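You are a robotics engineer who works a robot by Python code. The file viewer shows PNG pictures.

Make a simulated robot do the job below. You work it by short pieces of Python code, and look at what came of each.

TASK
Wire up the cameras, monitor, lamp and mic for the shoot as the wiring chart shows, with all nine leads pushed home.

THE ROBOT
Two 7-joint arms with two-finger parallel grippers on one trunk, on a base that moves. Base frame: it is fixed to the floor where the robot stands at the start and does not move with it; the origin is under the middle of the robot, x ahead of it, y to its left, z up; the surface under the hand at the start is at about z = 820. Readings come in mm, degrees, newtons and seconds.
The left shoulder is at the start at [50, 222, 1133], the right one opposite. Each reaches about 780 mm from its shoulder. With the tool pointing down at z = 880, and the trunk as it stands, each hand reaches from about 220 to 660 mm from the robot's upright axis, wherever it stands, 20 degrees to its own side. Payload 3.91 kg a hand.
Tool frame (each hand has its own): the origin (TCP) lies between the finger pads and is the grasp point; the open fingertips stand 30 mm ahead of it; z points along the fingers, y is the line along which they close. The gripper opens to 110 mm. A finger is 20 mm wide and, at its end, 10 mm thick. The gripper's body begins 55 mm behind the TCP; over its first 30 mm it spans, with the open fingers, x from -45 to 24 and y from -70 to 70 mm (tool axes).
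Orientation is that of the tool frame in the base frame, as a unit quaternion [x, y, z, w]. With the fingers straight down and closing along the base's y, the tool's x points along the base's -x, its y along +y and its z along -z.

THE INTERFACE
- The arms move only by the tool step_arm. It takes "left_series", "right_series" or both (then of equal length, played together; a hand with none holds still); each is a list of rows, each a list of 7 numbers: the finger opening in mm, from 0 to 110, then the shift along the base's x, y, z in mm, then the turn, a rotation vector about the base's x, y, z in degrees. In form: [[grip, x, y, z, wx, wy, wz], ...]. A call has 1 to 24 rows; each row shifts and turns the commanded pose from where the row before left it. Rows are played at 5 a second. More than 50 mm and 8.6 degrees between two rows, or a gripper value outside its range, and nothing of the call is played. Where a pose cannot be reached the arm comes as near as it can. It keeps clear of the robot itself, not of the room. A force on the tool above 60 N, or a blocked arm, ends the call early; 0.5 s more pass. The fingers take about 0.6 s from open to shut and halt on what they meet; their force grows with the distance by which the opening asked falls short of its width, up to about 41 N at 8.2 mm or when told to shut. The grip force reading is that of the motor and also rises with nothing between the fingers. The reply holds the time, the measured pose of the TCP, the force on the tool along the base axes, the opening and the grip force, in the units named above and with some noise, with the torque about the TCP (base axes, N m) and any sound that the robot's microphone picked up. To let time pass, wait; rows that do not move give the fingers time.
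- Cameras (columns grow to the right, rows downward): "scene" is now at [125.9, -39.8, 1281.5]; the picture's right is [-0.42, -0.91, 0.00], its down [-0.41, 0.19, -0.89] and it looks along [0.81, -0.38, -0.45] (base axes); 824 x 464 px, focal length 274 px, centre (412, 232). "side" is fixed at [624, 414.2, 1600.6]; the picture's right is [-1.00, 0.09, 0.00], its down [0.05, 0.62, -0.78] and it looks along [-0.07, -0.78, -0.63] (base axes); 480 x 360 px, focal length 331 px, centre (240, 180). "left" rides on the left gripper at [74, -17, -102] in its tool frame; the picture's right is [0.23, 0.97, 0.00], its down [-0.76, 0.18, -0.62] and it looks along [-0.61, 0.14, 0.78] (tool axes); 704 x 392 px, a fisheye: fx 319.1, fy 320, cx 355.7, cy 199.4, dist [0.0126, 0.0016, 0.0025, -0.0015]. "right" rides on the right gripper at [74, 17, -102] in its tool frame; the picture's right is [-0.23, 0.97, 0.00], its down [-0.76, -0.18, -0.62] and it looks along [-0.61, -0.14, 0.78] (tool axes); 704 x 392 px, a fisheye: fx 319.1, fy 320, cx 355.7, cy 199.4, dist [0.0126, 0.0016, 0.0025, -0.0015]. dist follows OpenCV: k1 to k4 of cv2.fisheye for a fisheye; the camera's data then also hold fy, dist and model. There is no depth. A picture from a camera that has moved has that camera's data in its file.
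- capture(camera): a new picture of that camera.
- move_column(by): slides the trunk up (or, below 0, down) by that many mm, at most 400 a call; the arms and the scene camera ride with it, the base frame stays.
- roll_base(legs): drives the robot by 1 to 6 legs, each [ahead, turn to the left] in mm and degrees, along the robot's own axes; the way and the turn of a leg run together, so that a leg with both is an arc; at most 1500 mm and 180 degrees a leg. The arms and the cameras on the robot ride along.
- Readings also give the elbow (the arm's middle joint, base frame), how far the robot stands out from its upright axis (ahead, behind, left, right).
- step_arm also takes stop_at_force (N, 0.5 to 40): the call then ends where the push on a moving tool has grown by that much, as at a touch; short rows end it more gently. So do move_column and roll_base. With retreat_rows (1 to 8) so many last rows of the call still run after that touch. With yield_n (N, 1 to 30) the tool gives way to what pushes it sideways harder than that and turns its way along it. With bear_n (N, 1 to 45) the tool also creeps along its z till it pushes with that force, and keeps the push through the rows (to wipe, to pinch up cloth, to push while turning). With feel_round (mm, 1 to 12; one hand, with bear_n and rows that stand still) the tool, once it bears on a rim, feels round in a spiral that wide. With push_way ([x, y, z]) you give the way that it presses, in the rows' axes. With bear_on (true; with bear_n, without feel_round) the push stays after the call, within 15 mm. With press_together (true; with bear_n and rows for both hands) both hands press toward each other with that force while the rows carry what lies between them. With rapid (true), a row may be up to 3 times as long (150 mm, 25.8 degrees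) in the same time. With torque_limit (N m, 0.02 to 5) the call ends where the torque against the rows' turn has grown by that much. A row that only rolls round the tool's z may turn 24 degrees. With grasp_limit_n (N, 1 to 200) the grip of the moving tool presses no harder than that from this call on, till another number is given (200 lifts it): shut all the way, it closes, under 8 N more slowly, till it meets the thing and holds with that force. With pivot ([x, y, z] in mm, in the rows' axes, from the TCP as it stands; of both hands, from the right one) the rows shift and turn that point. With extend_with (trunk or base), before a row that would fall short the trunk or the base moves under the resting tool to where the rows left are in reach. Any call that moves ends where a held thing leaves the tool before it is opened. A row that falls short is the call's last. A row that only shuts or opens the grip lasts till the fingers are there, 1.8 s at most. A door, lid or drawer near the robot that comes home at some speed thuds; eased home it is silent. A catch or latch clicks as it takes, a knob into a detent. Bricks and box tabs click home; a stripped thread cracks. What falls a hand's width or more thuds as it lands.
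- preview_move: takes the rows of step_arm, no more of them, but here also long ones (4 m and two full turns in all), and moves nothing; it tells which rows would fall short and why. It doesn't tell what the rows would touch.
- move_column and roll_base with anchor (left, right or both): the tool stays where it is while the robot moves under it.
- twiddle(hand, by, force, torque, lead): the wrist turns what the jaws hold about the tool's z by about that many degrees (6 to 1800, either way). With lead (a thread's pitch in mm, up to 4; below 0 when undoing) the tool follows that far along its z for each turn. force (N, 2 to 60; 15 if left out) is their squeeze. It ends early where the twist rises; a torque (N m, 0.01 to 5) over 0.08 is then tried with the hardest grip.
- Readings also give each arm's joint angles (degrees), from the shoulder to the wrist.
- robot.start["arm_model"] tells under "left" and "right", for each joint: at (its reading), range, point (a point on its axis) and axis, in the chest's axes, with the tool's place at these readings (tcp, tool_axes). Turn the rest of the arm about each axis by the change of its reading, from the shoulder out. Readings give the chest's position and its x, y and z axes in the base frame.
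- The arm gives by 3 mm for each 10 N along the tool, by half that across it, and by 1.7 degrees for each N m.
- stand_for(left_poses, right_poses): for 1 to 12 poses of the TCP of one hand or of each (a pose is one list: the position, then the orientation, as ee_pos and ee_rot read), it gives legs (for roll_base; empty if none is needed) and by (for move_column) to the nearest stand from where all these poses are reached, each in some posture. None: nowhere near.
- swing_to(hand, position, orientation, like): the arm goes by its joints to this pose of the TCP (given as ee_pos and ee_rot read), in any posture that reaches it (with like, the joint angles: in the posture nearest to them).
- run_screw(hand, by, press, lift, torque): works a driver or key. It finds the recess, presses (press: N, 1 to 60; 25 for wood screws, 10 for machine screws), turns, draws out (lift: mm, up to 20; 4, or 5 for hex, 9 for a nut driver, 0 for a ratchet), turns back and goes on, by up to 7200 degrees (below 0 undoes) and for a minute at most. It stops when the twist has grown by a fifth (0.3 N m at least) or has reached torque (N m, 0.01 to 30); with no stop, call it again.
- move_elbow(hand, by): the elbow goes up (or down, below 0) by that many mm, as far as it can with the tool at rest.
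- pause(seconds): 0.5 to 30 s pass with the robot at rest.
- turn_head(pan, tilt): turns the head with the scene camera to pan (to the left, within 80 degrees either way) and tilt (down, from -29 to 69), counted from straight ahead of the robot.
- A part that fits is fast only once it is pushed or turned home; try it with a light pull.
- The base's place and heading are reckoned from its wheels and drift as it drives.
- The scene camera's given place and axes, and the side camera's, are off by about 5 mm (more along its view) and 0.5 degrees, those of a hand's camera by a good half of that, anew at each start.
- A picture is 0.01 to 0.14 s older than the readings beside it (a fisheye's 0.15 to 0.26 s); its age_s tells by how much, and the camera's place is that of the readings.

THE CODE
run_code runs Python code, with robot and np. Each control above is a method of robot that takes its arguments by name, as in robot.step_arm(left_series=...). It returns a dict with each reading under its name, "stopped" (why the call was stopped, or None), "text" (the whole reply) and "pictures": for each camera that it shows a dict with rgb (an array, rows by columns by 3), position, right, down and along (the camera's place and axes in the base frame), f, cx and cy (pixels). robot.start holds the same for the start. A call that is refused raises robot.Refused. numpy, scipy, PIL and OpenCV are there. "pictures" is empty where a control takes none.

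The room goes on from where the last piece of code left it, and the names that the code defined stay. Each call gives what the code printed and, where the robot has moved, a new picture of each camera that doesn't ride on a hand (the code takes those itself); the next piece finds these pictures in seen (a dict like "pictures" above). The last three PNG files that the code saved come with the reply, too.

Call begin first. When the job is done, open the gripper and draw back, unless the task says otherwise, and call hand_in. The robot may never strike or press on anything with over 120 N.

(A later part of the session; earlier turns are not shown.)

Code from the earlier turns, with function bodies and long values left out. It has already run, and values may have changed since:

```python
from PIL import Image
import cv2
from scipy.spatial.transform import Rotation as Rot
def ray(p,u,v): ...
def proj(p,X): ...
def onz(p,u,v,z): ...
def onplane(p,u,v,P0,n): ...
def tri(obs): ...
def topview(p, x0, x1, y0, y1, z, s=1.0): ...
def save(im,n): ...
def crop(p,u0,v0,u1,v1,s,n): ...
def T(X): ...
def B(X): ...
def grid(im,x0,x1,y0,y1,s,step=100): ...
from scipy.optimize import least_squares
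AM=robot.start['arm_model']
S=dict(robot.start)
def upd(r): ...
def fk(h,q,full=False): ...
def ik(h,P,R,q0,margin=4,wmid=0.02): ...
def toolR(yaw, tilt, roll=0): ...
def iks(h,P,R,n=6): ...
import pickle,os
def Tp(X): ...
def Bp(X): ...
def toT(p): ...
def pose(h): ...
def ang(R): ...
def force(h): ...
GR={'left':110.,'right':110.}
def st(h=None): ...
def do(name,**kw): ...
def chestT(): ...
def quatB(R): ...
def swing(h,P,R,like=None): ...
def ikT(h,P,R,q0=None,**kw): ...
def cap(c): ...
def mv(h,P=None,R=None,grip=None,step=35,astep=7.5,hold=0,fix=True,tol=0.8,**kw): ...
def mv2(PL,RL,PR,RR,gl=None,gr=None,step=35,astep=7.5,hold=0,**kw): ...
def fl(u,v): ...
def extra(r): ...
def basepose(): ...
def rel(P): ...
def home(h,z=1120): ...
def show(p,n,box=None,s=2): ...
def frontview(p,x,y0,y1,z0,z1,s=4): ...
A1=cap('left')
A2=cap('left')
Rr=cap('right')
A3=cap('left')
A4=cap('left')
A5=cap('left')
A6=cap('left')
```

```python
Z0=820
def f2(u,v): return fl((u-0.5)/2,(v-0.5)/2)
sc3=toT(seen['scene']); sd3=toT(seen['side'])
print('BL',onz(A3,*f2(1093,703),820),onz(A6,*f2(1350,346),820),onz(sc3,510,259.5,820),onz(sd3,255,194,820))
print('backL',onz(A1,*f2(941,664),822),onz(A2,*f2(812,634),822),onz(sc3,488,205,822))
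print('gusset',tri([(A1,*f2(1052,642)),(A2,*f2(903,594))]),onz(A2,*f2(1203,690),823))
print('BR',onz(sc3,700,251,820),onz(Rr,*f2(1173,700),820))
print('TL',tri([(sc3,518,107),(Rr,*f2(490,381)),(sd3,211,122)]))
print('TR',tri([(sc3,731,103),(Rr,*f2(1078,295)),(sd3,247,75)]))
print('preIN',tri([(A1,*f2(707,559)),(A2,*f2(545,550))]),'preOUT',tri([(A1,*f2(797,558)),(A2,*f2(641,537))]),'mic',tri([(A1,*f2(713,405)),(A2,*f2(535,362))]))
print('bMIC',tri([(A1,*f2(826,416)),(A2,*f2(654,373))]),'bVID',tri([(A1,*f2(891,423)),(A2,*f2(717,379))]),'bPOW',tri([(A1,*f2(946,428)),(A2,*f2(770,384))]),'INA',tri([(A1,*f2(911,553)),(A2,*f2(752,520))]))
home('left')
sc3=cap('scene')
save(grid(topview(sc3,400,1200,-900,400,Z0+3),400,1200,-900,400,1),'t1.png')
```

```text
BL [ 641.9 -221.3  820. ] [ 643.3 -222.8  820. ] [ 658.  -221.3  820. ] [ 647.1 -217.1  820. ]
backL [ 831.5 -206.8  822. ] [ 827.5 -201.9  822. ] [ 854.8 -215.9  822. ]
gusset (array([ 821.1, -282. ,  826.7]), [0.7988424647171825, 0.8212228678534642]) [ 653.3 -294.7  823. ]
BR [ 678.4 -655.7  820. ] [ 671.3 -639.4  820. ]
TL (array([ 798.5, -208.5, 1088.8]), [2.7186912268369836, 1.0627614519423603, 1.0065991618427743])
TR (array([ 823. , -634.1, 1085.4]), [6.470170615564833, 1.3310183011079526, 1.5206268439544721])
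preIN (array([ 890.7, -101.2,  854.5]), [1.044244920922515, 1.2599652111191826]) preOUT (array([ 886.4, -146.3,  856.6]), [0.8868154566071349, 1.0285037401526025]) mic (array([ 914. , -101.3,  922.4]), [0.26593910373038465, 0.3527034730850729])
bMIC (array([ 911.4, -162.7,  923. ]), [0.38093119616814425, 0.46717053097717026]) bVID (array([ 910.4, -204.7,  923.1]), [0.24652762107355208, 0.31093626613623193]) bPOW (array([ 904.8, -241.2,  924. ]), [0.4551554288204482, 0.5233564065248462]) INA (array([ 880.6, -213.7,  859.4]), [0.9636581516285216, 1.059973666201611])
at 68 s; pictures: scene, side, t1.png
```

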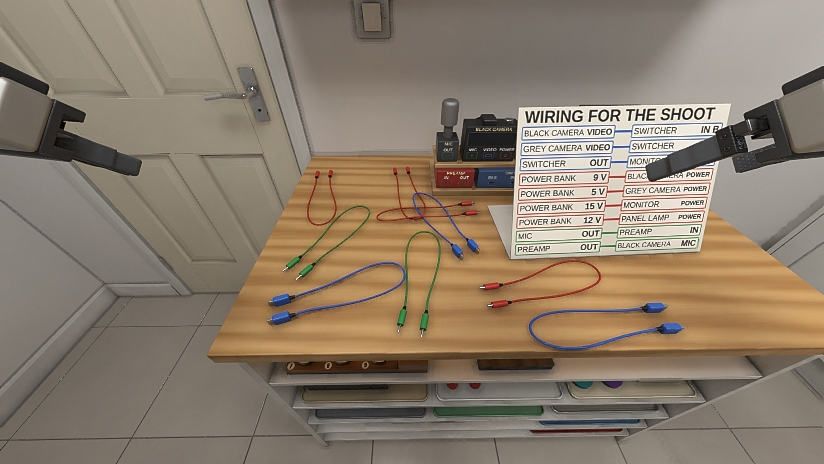

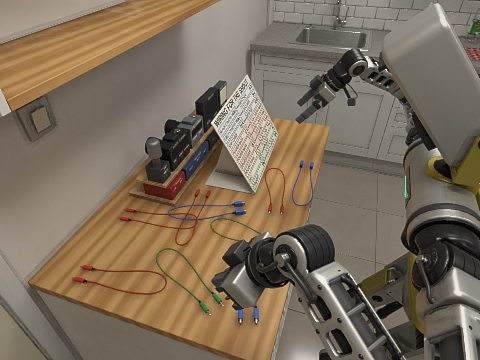

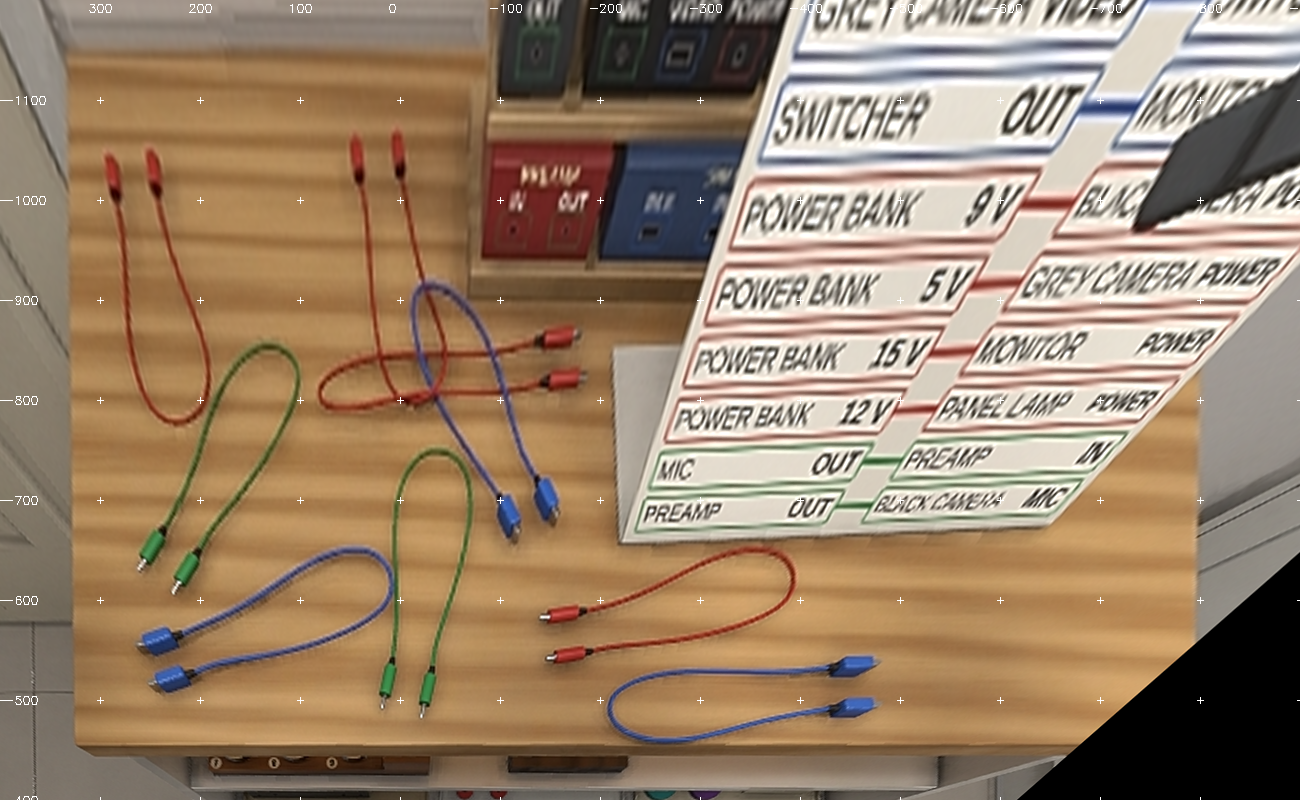

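```python
np.set_printoptions(precision=2,suppress=True,linewidth=170)
def camR(p): return np.array([p['right'],p['down'],p['along']]).T
for i in range(6):
    do('pause',seconds=0.5); p=cap('right')
    print(p['P'],ang(p['R']),'cam',p['position'],'mount',p['R'].T@(p['position']-p['P']),np.degrees(Rot.from_matrix(p['R'].T@camR(p)).as_rotvec()))
for i in range(3):
    p=cap('right'); print(p['position'],p['along']*100,p['age_s'])
p=cap('left');print('mount',p['R'].T@(p['position']-p['P']),np.degrees(Rot.from_matrix(p['R'].T@camR(p)).as_rotvec()))
```

```text
[ 526.93 -346.8  1120.7 ] [ 9.55 39.73  0.21] cam [ 403.63 -348.58 1151.7 ] mount [  73.97   18.83 -101.7 ] [-27.41 -34.55  98.72]
[ 526.93 -347.02 1120.9 ] [ 9.52 39.75  0.1 ] cam [ 403.67 -348.67 1151.8 ] mount [  73.94   18.81 -101.63] [-27.45 -34.49  98.79]
[ 526.93 -347.02 1120.9 ] [ 9.52 39.75  0.1 ] cam [ 403.67 -348.67 1151.8 ] mount [  73.94   18.81 -101.63] [-27.45 -34.49  98.79]
[ 526.93 -347.02 1120.9 ] [ 9.52 39.75  0.1 ] cam [ 403.67 -348.67 1151.8 ] mount [  73.94   18.81 -101.63] [-27.45 -34.49  98.79]
[ 526.93 -347.02 1120.9 ] [ 9.52 39.75  0.1 ] cam [ 403.67 -348.67 1151.8 ] mount [  73.94   18.81 -101.63] [-27.46 -34.48  98.79]
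[ 527.02 -346.98 1120.9 ] [ 9.52 39.75  0.1 ] cam [ 403.67 -348.67 1151.8 ] mount [  74.01   18.78 -101.69] [-27.45 -34.48  98.79]
[ 403.67 -348.67 1151.8 ] [ 97.67   2.13 -21.36] 0.193
[ 403.67 -348.67 1151.8 ] [ 97.67   2.13 -21.36] 0.193
[ 403.67 -348.67 1151.8 ] [ 97.67   2.13 -21.36] 0.193
mount [  74.24  -17.4  -100.6 ] [-32.35 -25.79  73.79]
at 71 s; pictures: scene, side
```

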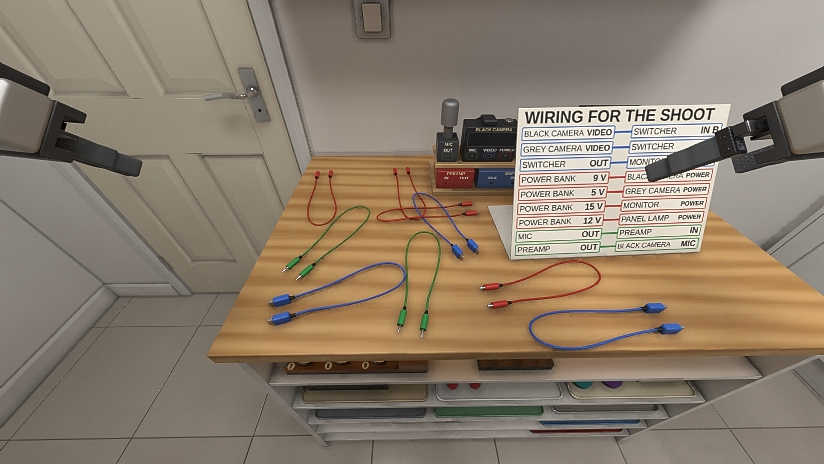

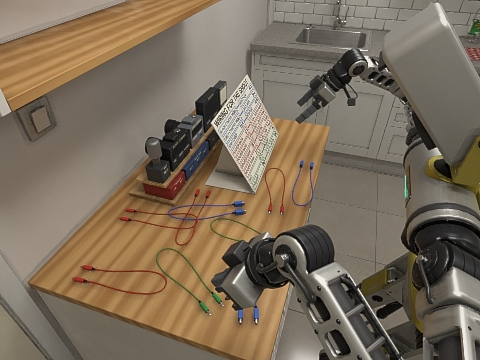

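```python
def views(h,lst):
    out=[]
    for P,y,t,ro in lst:
        mv(h,P,toolR(y,t,ro),fix=False,grip=110); do('pause',seconds=0.6); p=cap(h); out.append(p)
    return out
CR=views('right',[([590,-400,990],5,42,0),([620,-330,1010],-20,45,0),([600,-480,990],28,42,0),([600,-420,1000],5,42,25),([600,-420,1000],5,42,-28),([640,-400,1060],0,18,0),([600,-400,950],0,58,0),([540,-380,1020],-8,40,10),([640,-450,1000],20,30,-15),([630,-330,990],-25,35,15)])
st('right'); home('right')
mv('left',[580,0,1050],toolR(-30,42),grip=110)
CL=views('left',[([590,-200,1000],-35,45,0),([620,-260,1010],-20,45,0),([620,-240,1000],-50,45,0),([600,-250,1000],-30,45,22),([600,-250,1000],-30,45,-25),([620,-240,1060],-35,22,0),([610,-250,950],-30,60,0),([540,-230,1020],-15,45,10),([640,-200,1000],-55,35,-15),([610,-270,990],-5,45,10)])
st('left'); mv('left',[580,100,1080],toolR(-20,42)); home('left')
CS=cap('scene')
pickle.dump((CL,CR,CS),open('cal.pkl','wb'))
save(np.vstack([np.hstack([p['rgb'][::-2,::-2] for p in C[i:i+5]]) for C in (CR,CL) for i in (0,5)]),'a1.png')
```

```text
right P [ 633.72 -329.    989.7 ] ytr [-25.22  34.87  15.04] F [ 0.47  0.66 -0.2 ] gap 110.2 gf 0.1 q [-35, 132, 17, 114, 70, -34, 99] elb [ 309. -444. 1295.]
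  >> None | left hand out of reach, approached as far as the arm can: row 10 (row 10: joint 1, 2 at its end (1 is at the shoulder); short by 23.0 mm and 1.0 degrees)
  mv err [  6.24 -21.05  -4.5 ] 1.2
  >> None | left hand out of reach, approached as far as the arm can: row 1 (row 1: joint 1, 2 at its end (1 is at the shoulder); short by 32.0 mm and 1.0 degrees)
  mv err [  14.98 -221.42  -54.5 ] 6.9
  >> None | left hand out of reach, approached as far as the arm can: row 1 (row 1: joint 1, 2 at its end (1 is at the shoulder); short by 32.0 mm and 1.0 degrees)
  mv err [  44.98 -281.42  -44.5 ] 9.4
  >> None | left hand out of reach, approached as far as the arm can: row 1 (row 1: joint 1, 2 at its end (1 is at the shoulder); short by 33.0 mm and 2.0 degrees)
  mv err [  44.85 -261.15  -55.  ] 21.4
  >> None | left hand out of reach, approached as far as the arm can: row 1 (row 1: joint 1, 2 at its end (1 is at the shoulder); short by 35.0 mm and 3.0 degrees)
  mv err [  24.85 -271.15  -55.  ] 22.3
  >> None | left hand out of reach, approached as far as the arm can: row 1 (row 1: joint 1, 2 at its end (1 is at the shoulder); short by 34.0 mm and 3.0 degrees)
  mv err [  26.17 -268.77  -54.2 ] 24.7
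  >> None | left hand out of reach, approached as far as the arm can: row 1 (row 1: joint 1, 2 at its end (1 is at the shoulder); short by 33.0 mm and 3.0 degrees)
  mv err [  46.26 -258.73    5.8 ] 21.0
  >> None | left hand out of reach, approached as far as the arm can: row 1 (row 1: joint 1, 2 at its end (1 is at the shoulder); short by 32.0 mm and 2.0 degrees)
  mv err [  34.57 -268.19 -103.5 ] 18.0
  >> None | left hand out of reach, approached as far as the arm can: row 1 (row 1: joint 1, 2 at its end (1 is at the shoulder); short by 32.0 mm and 2.0 degrees)
  mv err [ -35.38 -248.28  -33.8 ] 18.1
  >> None | left hand out of reach, approached as far as the arm can: row 1 (row 1: joint 1, 2 at its end (1 is at the shoulder); short by 33.0 mm and 4.0 degrees)
  mv err [  65.13 -217.49  -53.1 ] 30.8
  >> None | left hand out of reach, approached as far as the arm can: row 1 (row 1: joint 1, 2 at its end (1 is at the shoulder); short by 33.0 mm and 3.0 degrees)
  mv err [  35.08 -287.62  -63.2 ] 26.5
left P [ 574.88   17.71 1053.  ] ytr [-29.59  42.52  -0.92] F [ 0.13 -0.05  0.5 ] gap 109.9 gf 0.1 q [-67, 147, 77, 122, 67, -60, 71] elb [ 423.  365. 1240.]
at 113 s; pictures: scene, side, a1.png
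```

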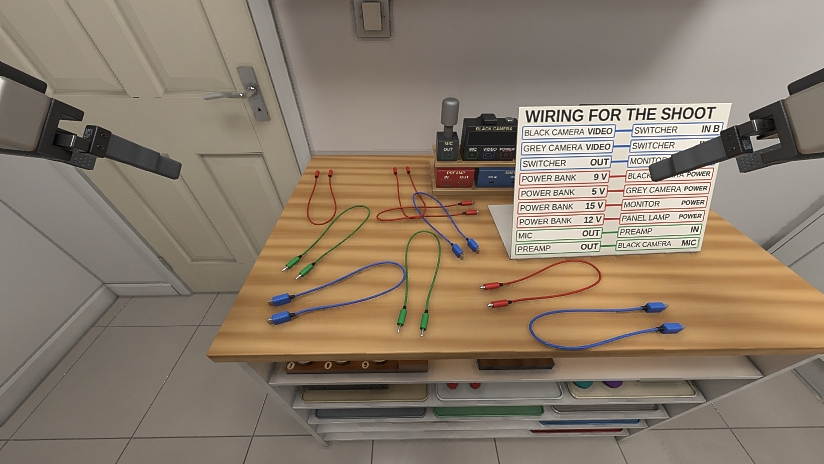

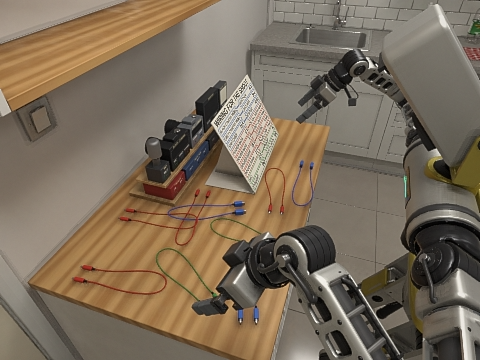

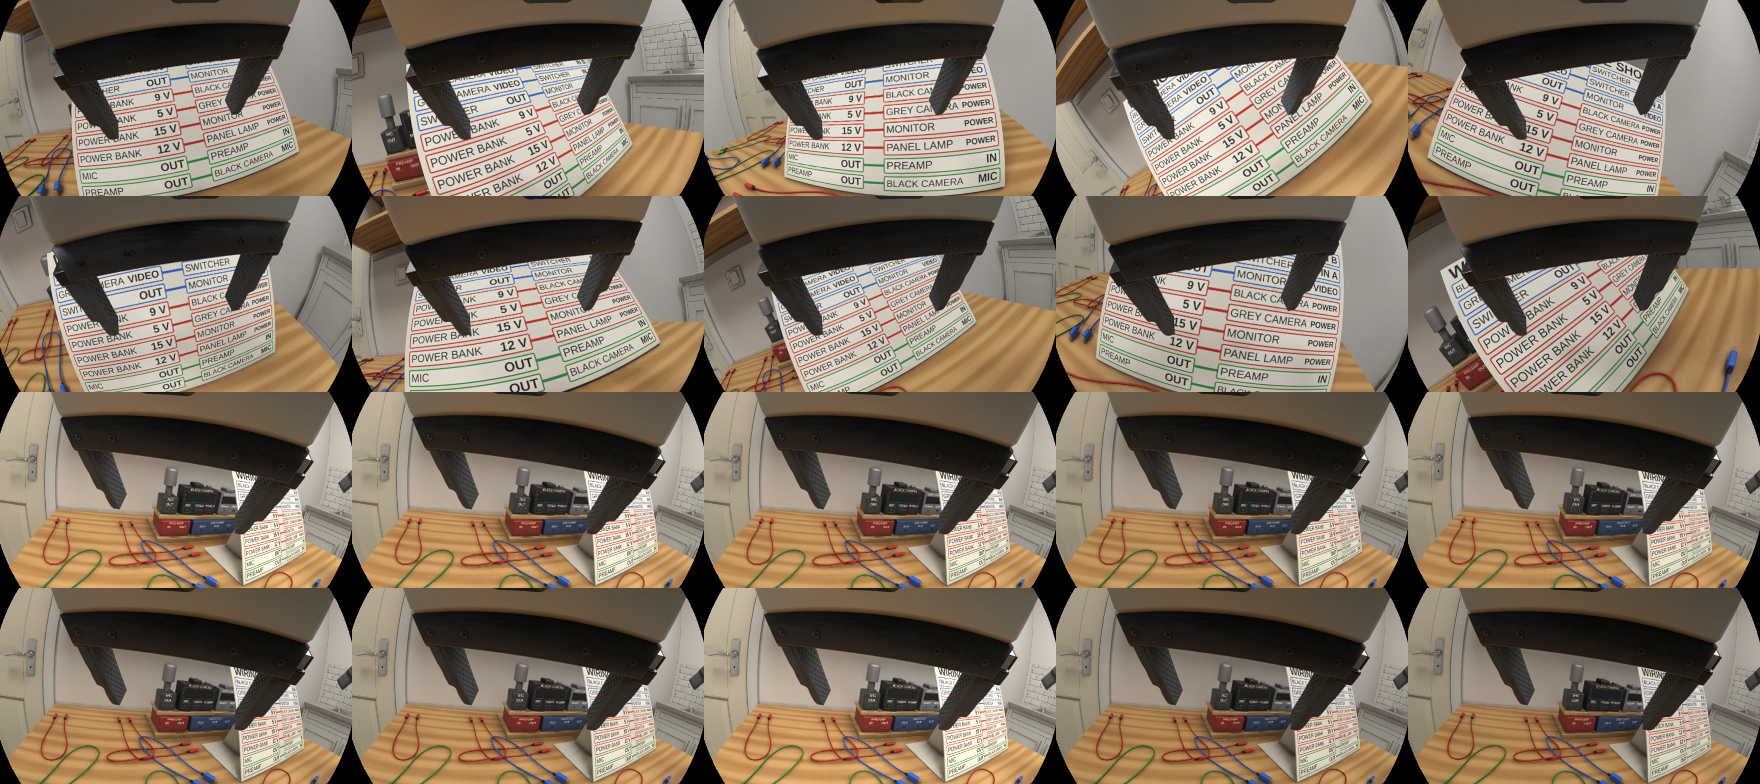

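```python
class Abort(Exception): pass
QREF=np.array([55,35,-35,90,45,-75,20.])
def ik(h,P,R,q0,margin=4,qref=None,w=0.01):
    rg=np.array(AM[h]['range']); lo=rg[:,0]+margin; hi=rg[:,1]-margin
    qr=QREF if qref is None else np.array(qref,float)
    W=np.array([1,1.5,1,0,.3,.6,.2])*w
    def f(q):
        p,r=fk(h,q)
        return np.r_[p-P,np.degrees(Rot.from_matrix(r@R.T).as_rotvec())*3,W*(q-qr)]
    s=least_squares(f,np.clip(q0,lo+.1,hi-.1),bounds=(lo,hi),max_nfev=80)
    return s.x,np.linalg.norm(s.fun[:6])
def mv(h,P=None,R=None,grip=None,step=35,astep=7.5,hold=0,fix=True,tol=0.8,soft=False,**kw):
    P0,R0=pose(h)
    P=P0 if P is None else np.array(P,float); R=R0 if R is None else R
    if grip is not None: GR[h]=float(grip)
    d=B(P-P0); w=B(np.degrees(Rot.from_matrix(R@R0.T).as_rotvec()))
    n=int(max(1,np.ceil(np.linalg.norm(d)/step),np.ceil(np.linalg.norm(w)/astep)))
    rows=[[GR[h],*(d/n),*(w/n)] for _ in range(n)]+[[GR[h],0,0,0,0,0,0]]*hold
    rows=[[float(x) for x in r] for r in rows]
    for i in range(0,len(rows),24):
        r=do('step_arm',**{h+'_series':rows[i:i+24]},**kw)
        if r['stopped']:
            if soft: return r
            st(h); raise Abort('stopped')
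    P1,R1=pose(h); e=np.linalg.norm(P-P1); ea=np.degrees(Rot.from_matrix(R@R1.T).magnitude())
    if e>8 or ea>3:
        print('  mv err',P-P1,round(ea,1))
        if not soft: st(h); raise Abort('short')
    elif fix and (e>tol or ea>0.5):
        do('pause',seconds=0.5); P1,R1=pose(h); e=np.linalg.norm(P-P1); ea=np.degrees(Rot.from_matrix(R@R1.T).magnitude())
        if (e>tol or ea>0.5): return mv(h,P,R,fix=False,soft=soft,**kw)
    return r
def goto(h,P,R,q0=None,qref=None):
    q,e=ikT(h,P,R,QREF if q0 is None else q0,qref=qref)
    if e>3: raise Abort(f'ik {e:.1f} {q}')
    return swing(h,np.array(P,float),R,q)
def home(h,z=1080):
    sg=1 if h=='left' else -1
    b,hd=basepose()
    return goto(h,rel([430,sg*340,z]),toolR(hd-sg*10,45))
home('right');home('left');st()
goto('left',[580,0,1030],toolR(-30,45));st('left')
CL=views('left',[([590,-200,1000],-35,45,0),([620,-260,1010],-20,45,0),([620,-240,1000],-50,45,0),([600,-250,1000],-30,45,22),([600,-250,1000],-30,45,-25),([620,-240,1030],-35,25,0),([610,-250,950],-30,60,0),([540,-230,1020],-15,45,10),([640,-200,1000],-55,35,-15),([610,-270,990],-5,45,10)])
st('left'); mv('left',[580,100,1050],toolR(-20,42)); home('left')
CS=cap('scene')
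pickle.dump((CL,CR,CS),open('cal.pkl','wb'))
save(np.vstack([np.hstack([p['rgb'][::-2,::-2] for p in C[i:i+5]]) for C in (CL,) for i in (0,5)]),'a1.png')
```

```text
left P [ 561.91  330.88 1078.5 ] ytr [-10.77  44.83   0.02] F [ 0.42 -0.91  0.4 ] gap 109.9 gf 0.0 q [15, 81, 7, 128, 75, -73, 29] elb [ 217.  516. 1101.]
right P [ 554.28 -347.95 1080.1 ] ytr [ 9.5  44.87 -0.19] F [-0.25  0.54  0.5 ] gap 110.2 gf 0.0 q [11, 81, 11, 128, 76, -73, 28] elb [ 202. -518. 1099.]
base [127.79  -4.07] -0.6 out [467.0, 293.0, 584.0, 584.0] chest [ 130.54   -1.91 1138.4 ] travel [-380.0, 102.0] t 115.5
left P [ 580.9    -0.88 1030.7 ] ytr [-30.04  44.97  -0.32] F [ 0.01  0.22 -0.6 ] gap 109.9 gf 0.0 q [72, 27, -67, 121, 46, -86, 55] elb [ 446.  338. 1065.]
  >> None | left hand out of reach, approached as far as the arm can: row 2 (row 2: joint 2 at its end (1 is at the shoulder); short by 8.0 mm and 2.0 degrees)
  mv err [  2.69 -10.18   1.  ] 3.2
left P [ 617.31 -249.82 1009.  ] ytr [-23.02  45.97  -0.44] F [-7.67 17.17 -3.6 ] gap 109.3 gf 0.3 q [91, -21, -90, 64, 48, -70, 71] elb [ 451.   90. 1143.]
Traceback (most recent call last):
  File "code17", line 44, in <module>
    CL=views('left',[([590,-200,1000],-35,45,0),([620,-260,1010],-20,45,0),([620,-240,1000],-50,45,0),([600,-250,1000],-30,45,22),([600,-250,1000],-30,45,-25),([620,-240,1030],-35,25,0),([610,-250,950],-30,60,0),([540,-230,1020],-15,45,10),([640,-200,1000],-55,35,-15),([610,-270,990],-5,45,10)])
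  File "code16", line 5, in views
    mv(h,P,toolR(y,t,ro),fix=False,grip=110); do('pause',seconds=0.6); p=cap(h); out.append(p)
    ~~^^^^^^^^^^^^^^^^^^^^^^^^^^^^^^^^^^^^^^
  File "code17", line 29, in mv
    if not soft: st(h); raise Abort('short')
                        ^^^^^^^^^^^^^^^^^^^^
Abort: short
at 121 s; pictures: scene, side
```

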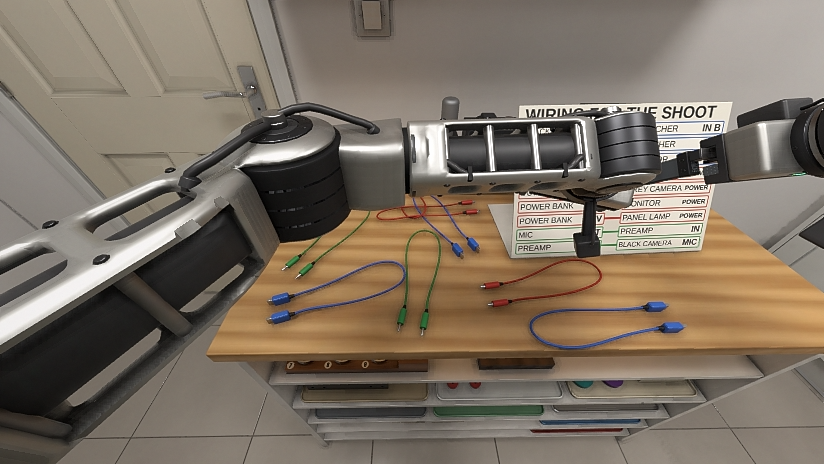

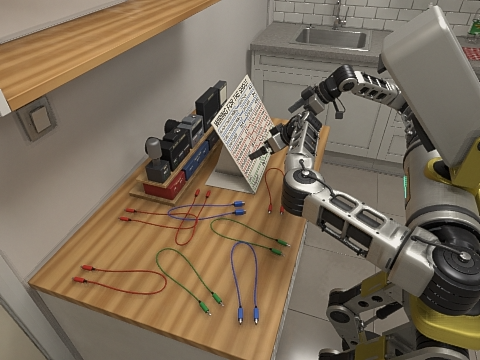

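```python
st()
mv('left',[600,-170,1000],toolR(-30,45)); st()
mv('right',[480,-520,1060],toolR(0,45)); st('right')
```

```text
left P [ 617.31 -249.82 1009.  ] ytr [-23.02  45.97  -0.44] F [-7.67 17.17 -3.6 ] gap 109.3 gf 0.3 q [91, -21, -90, 64, 48, -70, 71] elb [ 451.   90. 1143.]
right P [ 556.33 -356.6  1082.8 ] ytr [ 7.63 45.49 -0.96] F [  7.85 -17.08   4.2 ] gap 108.0 gf 0.0 q [12, 82, 11, 127, 74, -73, 29] elb [ 203. -518. 1100.]
base [127.79  -4.07] -0.6 out [540.0, 293.0, 293.0, 584.0] chest [ 130.73   -1.6  1136.  ] travel [-380.0, 102.0] t 121.5
left P [ 600.2  -168.87 1000.1 ] ytr [-30.    44.92  -0.23] F [ 0.27 -0.1   0.  ] gap 109.8 gf 0.0 q [90, -2, -90, 90, 48, -71, 70] elb [ 478.  186. 1139.]
right P [ 553.29 -348.19 1079.7 ] ytr [ 9.46 44.89 -0.3 ] F [0.33 0.48 1.3 ] gap 110.0 gf 0.1 q [12, 82, 11, 128, 76, -73, 28] elb [ 202. -519. 1100.]
base [127.79  -4.07] -0.6 out [528.0, 293.0, 293.0, 584.0] chest [ 130.56   -1.24 1136.3 ] travel [-380.0, 102.0] t 123.5
right P [ 480.9 -520.2 1062. ] ytr [-0.47 44.77 -0.26] F [ 0.89 -0.02  0.4 ] gap 110.0 gf 0.0 q [-9, 55, 56, 116, 70, -96, -5] elb [ 164. -475.  978.]
at 126 s; pictures: scene, side
```

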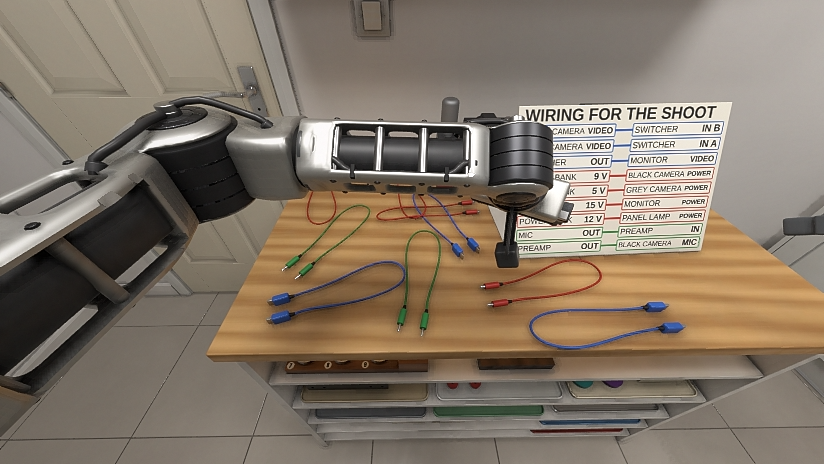

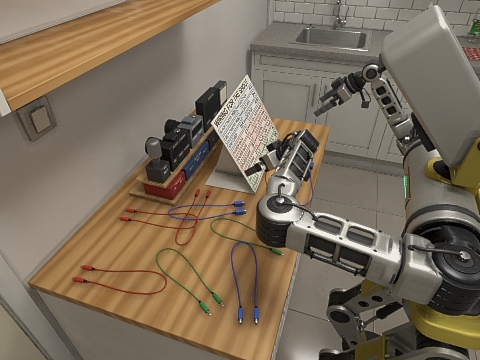

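```python
def hspheres(h,P,R,gap):
    sy=-17 if h=='left' else 17
    L=[]
    for s in(1,-1):
        for z in(20,0,-20,-45): L.append([0,s*(gap/2+(5 if z>0 else 8)),z,11 if z>0 else 14])
    for y in(-45,-15,15,45): L+= [[-10,y,-80,37],[-5,y*.8,-105,36]]
    L+=[[0,0,-135,48],[0,0,-190,50],[82,sy,-112,27],[55,sy,-130,20]]
    L=np.array(L,float); return L[:,:3]@R.T+P,L[:,3]
def armspheres(h):
    c,C=chestT(); pts=fk(h,S[h+'_joint angles'],True)[2]; e=C@pts[3]+c; w=C@pts[5]+c
    t=np.linspace(0,1,6)[:,None]; return e+(w-e)*t,np.full(6,52.)
def clear2(h,P,R,gap):
    o='left' if h=='right' else 'right'
    a,ra=hspheres(h,P,R,gap); b,rb=hspheres(o,*pose(o),S[o+'_finger_gap']); c,rc=armspheres(o)
    b=np.vstack([b,c]);rb=np.r_[rb,rc]
    return (np.linalg.norm(a[:,None]-b[None],axis=2)-ra[:,None]-rb[None]).min()
def pathclear(h,P,R,gap):
    P0,R0=pose(h); w=Rot.from_matrix(R@R0.T).as_rotvec()
    return min(clear2(h,P0+(P-P0)*t,Rot.from_rotvec(w*t).as_matrix()@R0,gap) for t in np.linspace(0.1,1,10))
_mv=mv
def mv(h,P=None,R=None,grip=None,minc=15,**kw):
    P0,R0=pose(h); P=P0 if P is None else np.array(P,float); R=R0 if R is None else R
    c=pathclear(h,P,R,max(GR[h] if grip is None else grip,S[h+'_finger_gap']))
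    if c<minc: raise Abort(f'hand clearance {c:.0f}')
    return _mv(h,P,R,grip=grip,**kw)
CL=views('left',[([590,-190,1000],-35,45,0),([620,-210,1010],-20,45,0),([620,-220,1000],-50,45,0),([600,-210,1000],-35,45,22),([600,-200,1000],-35,45,-25),([620,-200,1020],-40,25,0),([610,-220,950],-30,60,0),([540,-180,1010],-25,45,10),([640,-180,1000],-55,35,-15),([620,-200,990],-10,45,10)])
st('left'); mv('left',[580,100,1030],toolR(-20,42)); home('left')
CS=cap('scene')
pickle.dump((CL,CR,CS),open('cal.pkl','wb'))
save(np.vstack([np.hstack([p['rgb'][::-2,::-2] for p in C[i:i+5]]) for C in (CL,) for i in (0,5)]),'a1.png')
```

```text
left P [ 621.01 -199.77  991.2 ] ytr [-9.94 45.03  9.96] F [0.09 0.04 0.9 ] gap 109.8 gf 0.0 q [92, -22, -98, 64, 50, -83, 78] elb [ 447.   85. 1154.]
at 152 s; pictures: scene, side, a1.png
```

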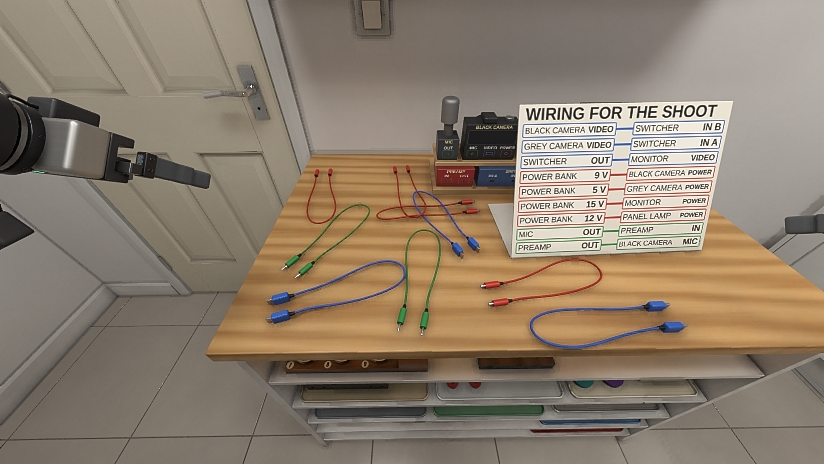

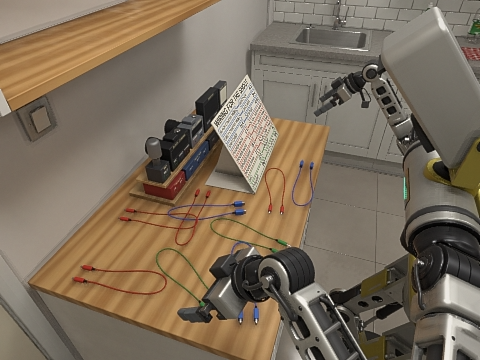

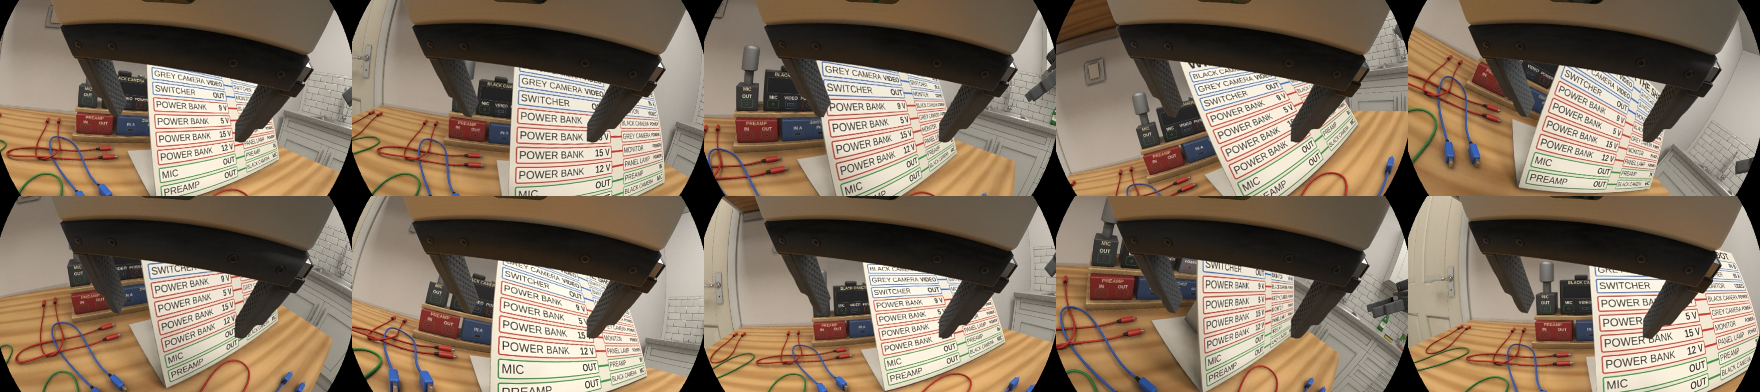

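```python
CO=np.array([644.,-222,821]); ex=np.array([26,-420,0.]);ex/=np.linalg.norm(ex); ey=np.array([798,-209,1088.])-CO; ey-=ex*(ey@ex); ey/=np.linalg.norm(ey); en=np.cross(ex,ey)
print(ex,ey,en)
sN=2.0
aa=np.arange(-10,440,1/sN); bb=np.arange(320,-10,-1/sN); AA,BB=np.meshgrid(aa,bb)
def rect(p,CO,ex,ey):
    uv=proj(p,CO+AA[...,None]*ex+BB[...,None]*ey).astype(np.float32)
    return cv2.remap(cv2.cvtColor(p['rgb'],cv2.COLOR_RGB2GRAY),uv[...,0],uv[...,1],cv2.INTER_CUBIC)
ALL=[('right',p) for p in CR]+[('left',p) for p in CL]+[('scene',CS)]
RI=[rect(p,CO,ex,ey) for _,p in ALL]
def subpix(M):
    _,mx,_,(x,y)=cv2.minMaxLoc(M)
    if 0<x<M.shape[1]-1 and 0<y<M.shape[0]-1:
        dx=(M[y,x-1]-M[y,x+1])/(2*(M[y,x-1]-2*M[y,x]+M[y,x+1])); dy=(M[y-1,x]-M[y+1,x])/(2*(M[y-1,x]-2*M[y,x]+M[y+1,x]))
        return mx,x+dx,y+dy
    return 0,x,y
def track(RI,ALL,CO,ex,ey,refs=(0,7,10),W=18,SR=18):
    obs=[];pts=[]
    for ri in refs:
        ref=RI[ri]; c=cv2.goodFeaturesToTrack(cv2.GaussianBlur(ref,(0,0),1.5),90,0.1,30,blockSize=15).reshape(-1,2).astype(int)
        for x,y in c:
            if x<W+SR+1 or y<W+SR+1 or x>ref.shape[1]-W-SR-2 or y>ref.shape[0]-W-SR-2: continue
            t=ref[y-W:y+W+1,x-W:x+W+1]
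            if np.median(t)<130: continue
            oo=[]
            for j,im in enumerate(RI):
                m,u,v=subpix(cv2.matchTemplate(im[y-W-SR:y+W+SR+1,x-W-SR:x+W+SR+1],t,cv2.TM_CCOEFF_NORMED))
                if m>(0.88 if ALL[j][0]!='scene' else 0.7):
                    X=CO+(-10+(x+u-SR)/sN)*ex+(320-(y+v-SR)/sN)*ey
                    oo.append((j,proj(ALL[j][1],X)))
            if len(oo)>=5:
                for j,uv in oo: obs.append((j,len(pts),*uv))
                pts.append([-10+x/sN,320-y/sN])
    return np.array(obs),np.array(pts)
obs,pts=track(RI,ALL,CO,ex,ey); print(len(obs),len(pts),np.bincount(obs[:,0].astype(int)))
def corr(p,c):
    q=dict(p); C=camR(p); q['position']=p['position']+C@c[:3]; C2=C@Rot.from_rotvec(np.radians(c[3:6])).as_matrix()
    q['right'],q['down'],q['along']=C2.T; return q
IDX={'right':0,'left':6,'scene':12}
def solveBA(obs,pts):
    J=obs[:,0].astype(int);K=obs[:,1].astype(int)
    def res(x):
        Rp=Rot.from_rotvec([0,0,0]).as_matrix(); e1=ex+x[19]*en/100; e2=ey+x[20]*en/100
        P=CO+x[18]*en+x[21:].reshape(-1,2)[:,:1]*e1+x[21:].reshape(-1,2)[:,1:]*e2
        r=np.zeros((len(obs),2))
        for j,(h,p) in enumerate(ALL):
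            m=J==j
            if m.any(): r[m]=proj(corr(p,x[IDX[h]:IDX[h]+6]),P[K[m]])-obs[m,2:]
        return np.r_[r.ravel(),x[:18]/np.array([3,3,3,.4,.4,.4]*2+[6,6,8,.6,.6,.6])*0.5]
    from scipy.sparse import lil_matrix
    n=21+pts.size; Sp=lil_matrix((len(obs)*2+18,n),dtype=int); Sp[:,:21]=1
    for i,k in enumerate(K): Sp[2*i:2*i+2,21+2*k:23+2*k]=1
    s=least_squares(res,np.r_[np.zeros(21),pts.ravel()],jac_sparsity=Sp,loss='soft_l1',f_scale=0.4,x_scale='jac',max_nfev=60,tr_options=dict(atol=1e-10,btol=1e-10))
    r=s.fun[:-18].reshape(-1,2); return s.x,r,J
x,r,J=solveBA(obs,pts)
print(x[:18].reshape(3,6),x[18:21]); print('rms',np.median(np.linalg.norm(r,axis=1)),[r[J==j].mean(0).round(2).tolist() for j in range(len(ALL)) if (J==j).any()])
```

```text
[ 0.06 -1.    0.  ] [0.5  0.03 0.87] [-0.86 -0.05  0.5 ]
3042 211 [159 165 141 158 134 176 155 177 123 135 153 149 146 127 153 107 133 132  72 143 204]
[[ 2.73 -1.01  0.33  0.08 -0.16 -0.6 ]
 [ 2.61  3.65  3.82  0.58  0.16 -0.49]
 [ 4.78  2.34  2.26 -0.87 -0.37 -0.81]] [ 2.38  0.82 -0.25]
rms 0.5036955153919642 [[-0.15, 0.24], [-1.53, -1.53], [0.36, -1.12], [-0.07, 0.22], [0.11, -0.32], [-0.2, 0.27], [0.62, -0.12], [-0.01, 0.21], [0.52, 0.7], [0.15, -0.01], [-0.16, -1.13], [0.13, 0.48], [-0.55, 2.14], [1.27, -1.74], [-0.02, -0.01], [0.2, 0.43], [-0.06, -0.1], [0.94, -0.1], [-1.33, -0.08], [-0.23, 0.06], [0.0, -0.0]]
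at 152 s; pictures: none, as the robot has not moved
```

```python
from scipy.optimize._numdiff import approx_derivative, group_columns
from scipy.sparse import lil_matrix, diags
def gn(res,x,Sp,nrob,it=8,fs=0.5):
    Sp=Sp.tocsr(); g=group_columns(Sp)
    for i in range(it):
        r=res(x); Jm=approx_derivative(res,x,method='2-point',abs_step=1e-4,sparsity=(Sp,g),f0=r)
        w=np.ones(len(r)); w[:nrob]=1/(1+(r[:nrob]/fs)**2) if i>1 else 1
        H=(Jm.T@diags(w)@Jm).toarray(); dx=np.linalg.solve(H+1e-6*np.eye(len(x)),-Jm.T@(w*r)); x=x+dx
    return x,res(x),np.linalg.inv(H+1e-6*np.eye(len(x)))
J=obs[:,0].astype(int);K=obs[:,1].astype(int);NV=len(ALL)
def mk(sp,sr):
    def res(x):
        e1=ex+x[19]*en/100; e2=ey+x[20]*en/100; pv=x[21:21+6*NV].reshape(-1,6); ab=x[21+6*NV:].reshape(-1,2)
        P=CO+x[18]*en+ab[:,:1]*e1+ab[:,1:]*e2
        r=np.zeros((len(obs),2))
        for j,(h,p) in enumerate(ALL):
            m=J==j; r[m]=proj(corr(p,x[IDX[h]:IDX[h]+6]+pv[j]),P[K[m]])-obs[m,2:]
        return np.r_[r.ravel()/0.5,x[:18]/np.array([3,3,3,.4,.4,.4]*2+[6,6,8,.6,.6,.6]),(pv/np.array([sp]*3+[sr]*3)).ravel()]
    return res
n=21+6*NV+pts.size; m=len(obs)*2+18+6*NV; Sp=lil_matrix((m,n),dtype=int); Sp[:len(obs)*2+18,:21]=1
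for i,(j,k) in enumerate(zip(J,K)): Sp[2*i:2*i+2,21+6*NV+2*k:23+6*NV+2*k]=1; Sp[2*i:2*i+2,21+6*j:27+6*j]=1
for i in range(6*NV): Sp[len(obs)*2+18+i,21+i]=1
x,r,Cv=gn(mk(0.5,0.1),np.r_[np.zeros(21+6*NV),pts.ravel()],Sp,len(obs)*2,fs=1.0)
print(x[:18].reshape(3,6),x[18:21]); print(np.sqrt(np.diag(Cv))[:18].reshape(3,6)); print('med px',np.median(np.linalg.norm(r[:len(obs)*2].reshape(-1,2),axis=1))*.5)
print(x[21:21+6*NV].reshape(-1,6))
```

```text
[[ 1.11 -1.73  0.36  0.12 -0.03 -0.21]
 [ 2.9   2.22  3.41  0.28 -0.04 -0.13]
 [ 6.21  2.65  1.62 -0.68 -0.51 -0.47]] [1.93 0.8  0.04]
[[0.51 0.49 0.74 0.07 0.08 0.08]
 [0.56 0.53 0.83 0.08 0.08 0.08]
 [1.39 1.47 1.88 0.16 0.15 0.13]]
med px 0.05008637685208032
[[-0.17  0.1   0.72 -0.02  0.01 -0.01]
 [-1.16 -0.38 -0.83  0.07 -0.07 -0.01]
 [ 0.35 -0.62 -1.07  0.07 -0.    0.05]
 [-0.09  0.57  0.06 -0.04 -0.03 -0.09]
 [ 0.63 -0.75  0.73  0.03  0.02 -0.03]
 [-0.15  0.13  0.61 -0.03 -0.02 -0.02]
 [ 0.23 -0.16  0.49  0.    0.07  0.04]
 [-0.42  0.26 -0.3  -0.06  0.01 -0.05]
 [ 0.58  0.31 -0.53  0.02  0.01  0.05]
 [ 0.22  0.49  0.13 -0.04 -0.01  0.06]
 [-0.21 -0.83  0.57  0.1  -0.02  0.07]
 [ 0.16  0.59 -0.12 -0.02 -0.02 -0.05]
 [-0.26  0.99 -0.55 -0.15 -0.06 -0.01]
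 [ 0.83 -0.64 -0.39  0.13  0.05  0.03]
 [ 0.14 -0.04 -0.92  0.05  0.01  0.01]
 [ 0.24  0.05  0.07 -0.07  0.04 -0.02]
 [-0.31 -0.4   0.53 -0.03  0.02 -0.  ]
 [ 0.52 -0.05  0.6   0.04  0.08  0.03]
 [-0.56 -0.23 -0.43 -0.03 -0.06 -0.07]
 [-0.47  0.63  0.73 -0.   -0.04  0.  ]
 [ 0.04  0.02  0.01 -0.02 -0.01 -0.01]]
at 152 s; pictures: none, as the robot has not moved
```

```python
CAL={'right':x[0:6].copy(),'left':x[6:12].copy(),'scene':x[12:18].copy(),'side':np.zeros(6)}
chart_n=np.cross(ex+x[19]*en/100,ey+x[20]*en/100); chart_n/=np.linalg.norm(chart_n); chart_P=CO+x[18]*en
def cap(c):
    p=robot.capture(camera=c)['pictures'][c]; q=corr(toT(p),CAL[c])
    if c in('left','right'): q['P'],q['R']=pose(c); q['gap']=S[c+'_finger_gap']
    return q
def look(h):
    do('pause',seconds=0.5); return cap(h)
cs=corr(CS,CAL['scene']); sd0=toT(robot.start['pictures']['side'])
for nm,uv in dict(BL=(510.5,258),BR=(700.5,249.5),TL=(519.5,104),TR=(733,100)).items(): print(nm,onplane(cs,*uv,chart_P,chart_n))
goto('left',[640,-120,960],toolR(-60,50)); mv('left',[672,-165,925],toolR(-70,55),grip=0); 
B1=look('left'); show(B1,'a1.png'); st('left')
```

```text
BL [ 643.38 -216.46  824.28]
BR [ 666.36 -633.07  826.07]
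TL [ 793.82 -209.61 1084.74]
TR [ 815.99 -626.81 1085.07]
left P [ 672.28 -165.15  924.3 ] ytr [-70.26  55.06  -0.09] F [-1.2   0.21 -0.2 ] gap 0.0 gf 28.2 q [57, 0, -56, 67, 64, -50, -22] elb [438. 195. 983.]
at 157 s; pictures: scene, side, a1.png
```

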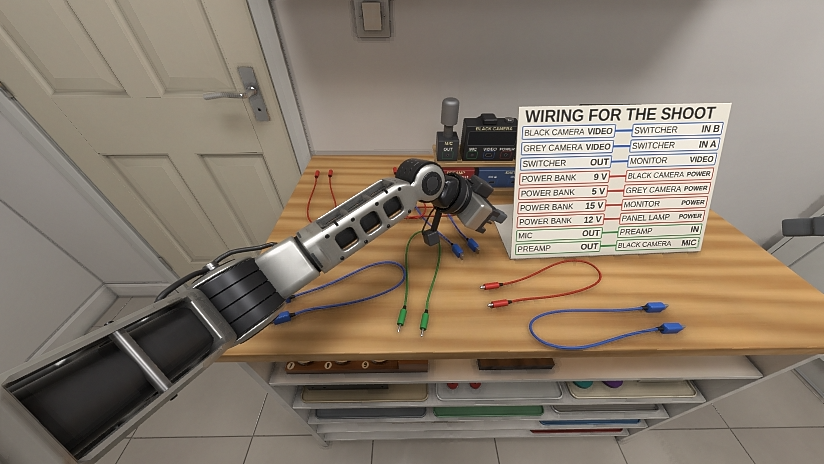

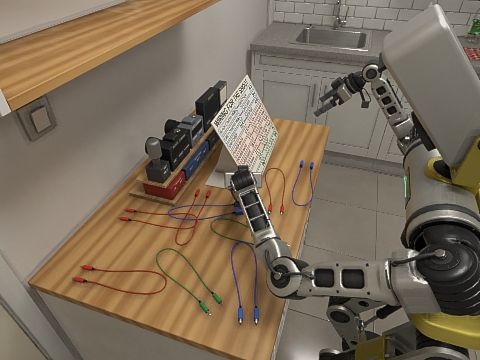

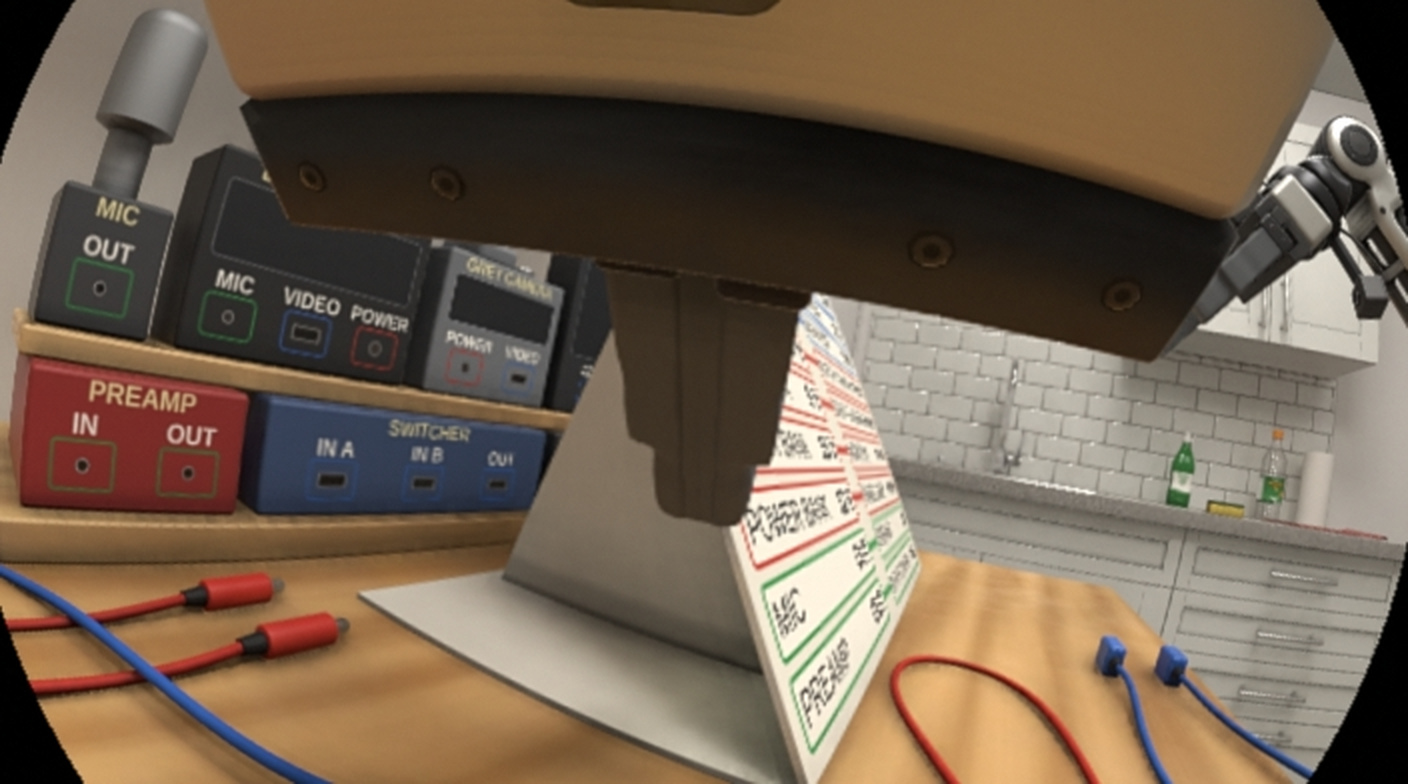

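```python
mv('left',[683,-170,925],toolR(-70,55)); st('left')
s1=cap('side')
for y in (-178,-182,-186,-190):
    r=mv('left',[683,y,925],toolR(-70,55),step=2,stop_at_force=6,fix=False,soft=True,hold=2); st('left')
    if r['stopped']: break
B2=cap('left'); show(B2,'a1.png')
mv('left',[675,-160,930],toolR(-70,55)); st('left')
s2=cap('side'); d=np.abs(s1['rgb'].astype(int)-s2['rgb']).astype(np.uint8); save(cv2.resize(np.clip(d[60:220,180:320]*3,0,255),None,fx=5,fy=5),'a2.png')
```

```text
left P [ 683.21 -169.66  922.7 ] ytr [-70.41  55.1   -0.2 ] F [0.65 0.97 0.1 ] gap 0.0 gf 28.1 q [58, -2, -56, 63, 66, -50, -25] elb [441. 187. 992.]
left P [ 684.45 -178.46  926.4 ] ytr [-69.71  55.11   0.26] F [-0.04  0.09  0.8 ] gap 0.0 gf 28.3 q [58, -4, -56, 62, 64, -49, -24] elb [438. 181. 993.]
left P [ 683.21 -181.02  923.8 ] ytr [-70.19  55.1   -0.13] F [-0.27  0.1  -0.7 ] gap 0.0 gf 28.4 q [58, -4, -56, 61, 65, -49, -25] elb [440. 176. 994.]
left P [ 681.21 -187.14  924.9 ] ytr [-69.75  54.65  -0.01] F [0.24 0.66 0.9 ] gap 0.0 gf 28.1 q [59, -5, -56, 60, 64, -49, -24] elb [441. 176. 995.]
left P [ 682.06 -190.61  926.2 ] ytr [-69.75  55.41   0.2 ] F [-0.76  0.2   0.6 ] gap 0.0 gf 27.9 q [59, -6, -56, 59, 64, -48, -25] elb [440. 172. 995.]
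left P [ 674.97 -160.04  930.2 ] ytr [-70.29  54.8    0.  ] F [ 0.52 -0.64  0.  ] gap 0.0 gf 27.9 q [58, 1, -57, 68, 66, -51, -22] elb [439. 204. 990.]
at 165 s; pictures: scene, side, a1.png, a2.png
```

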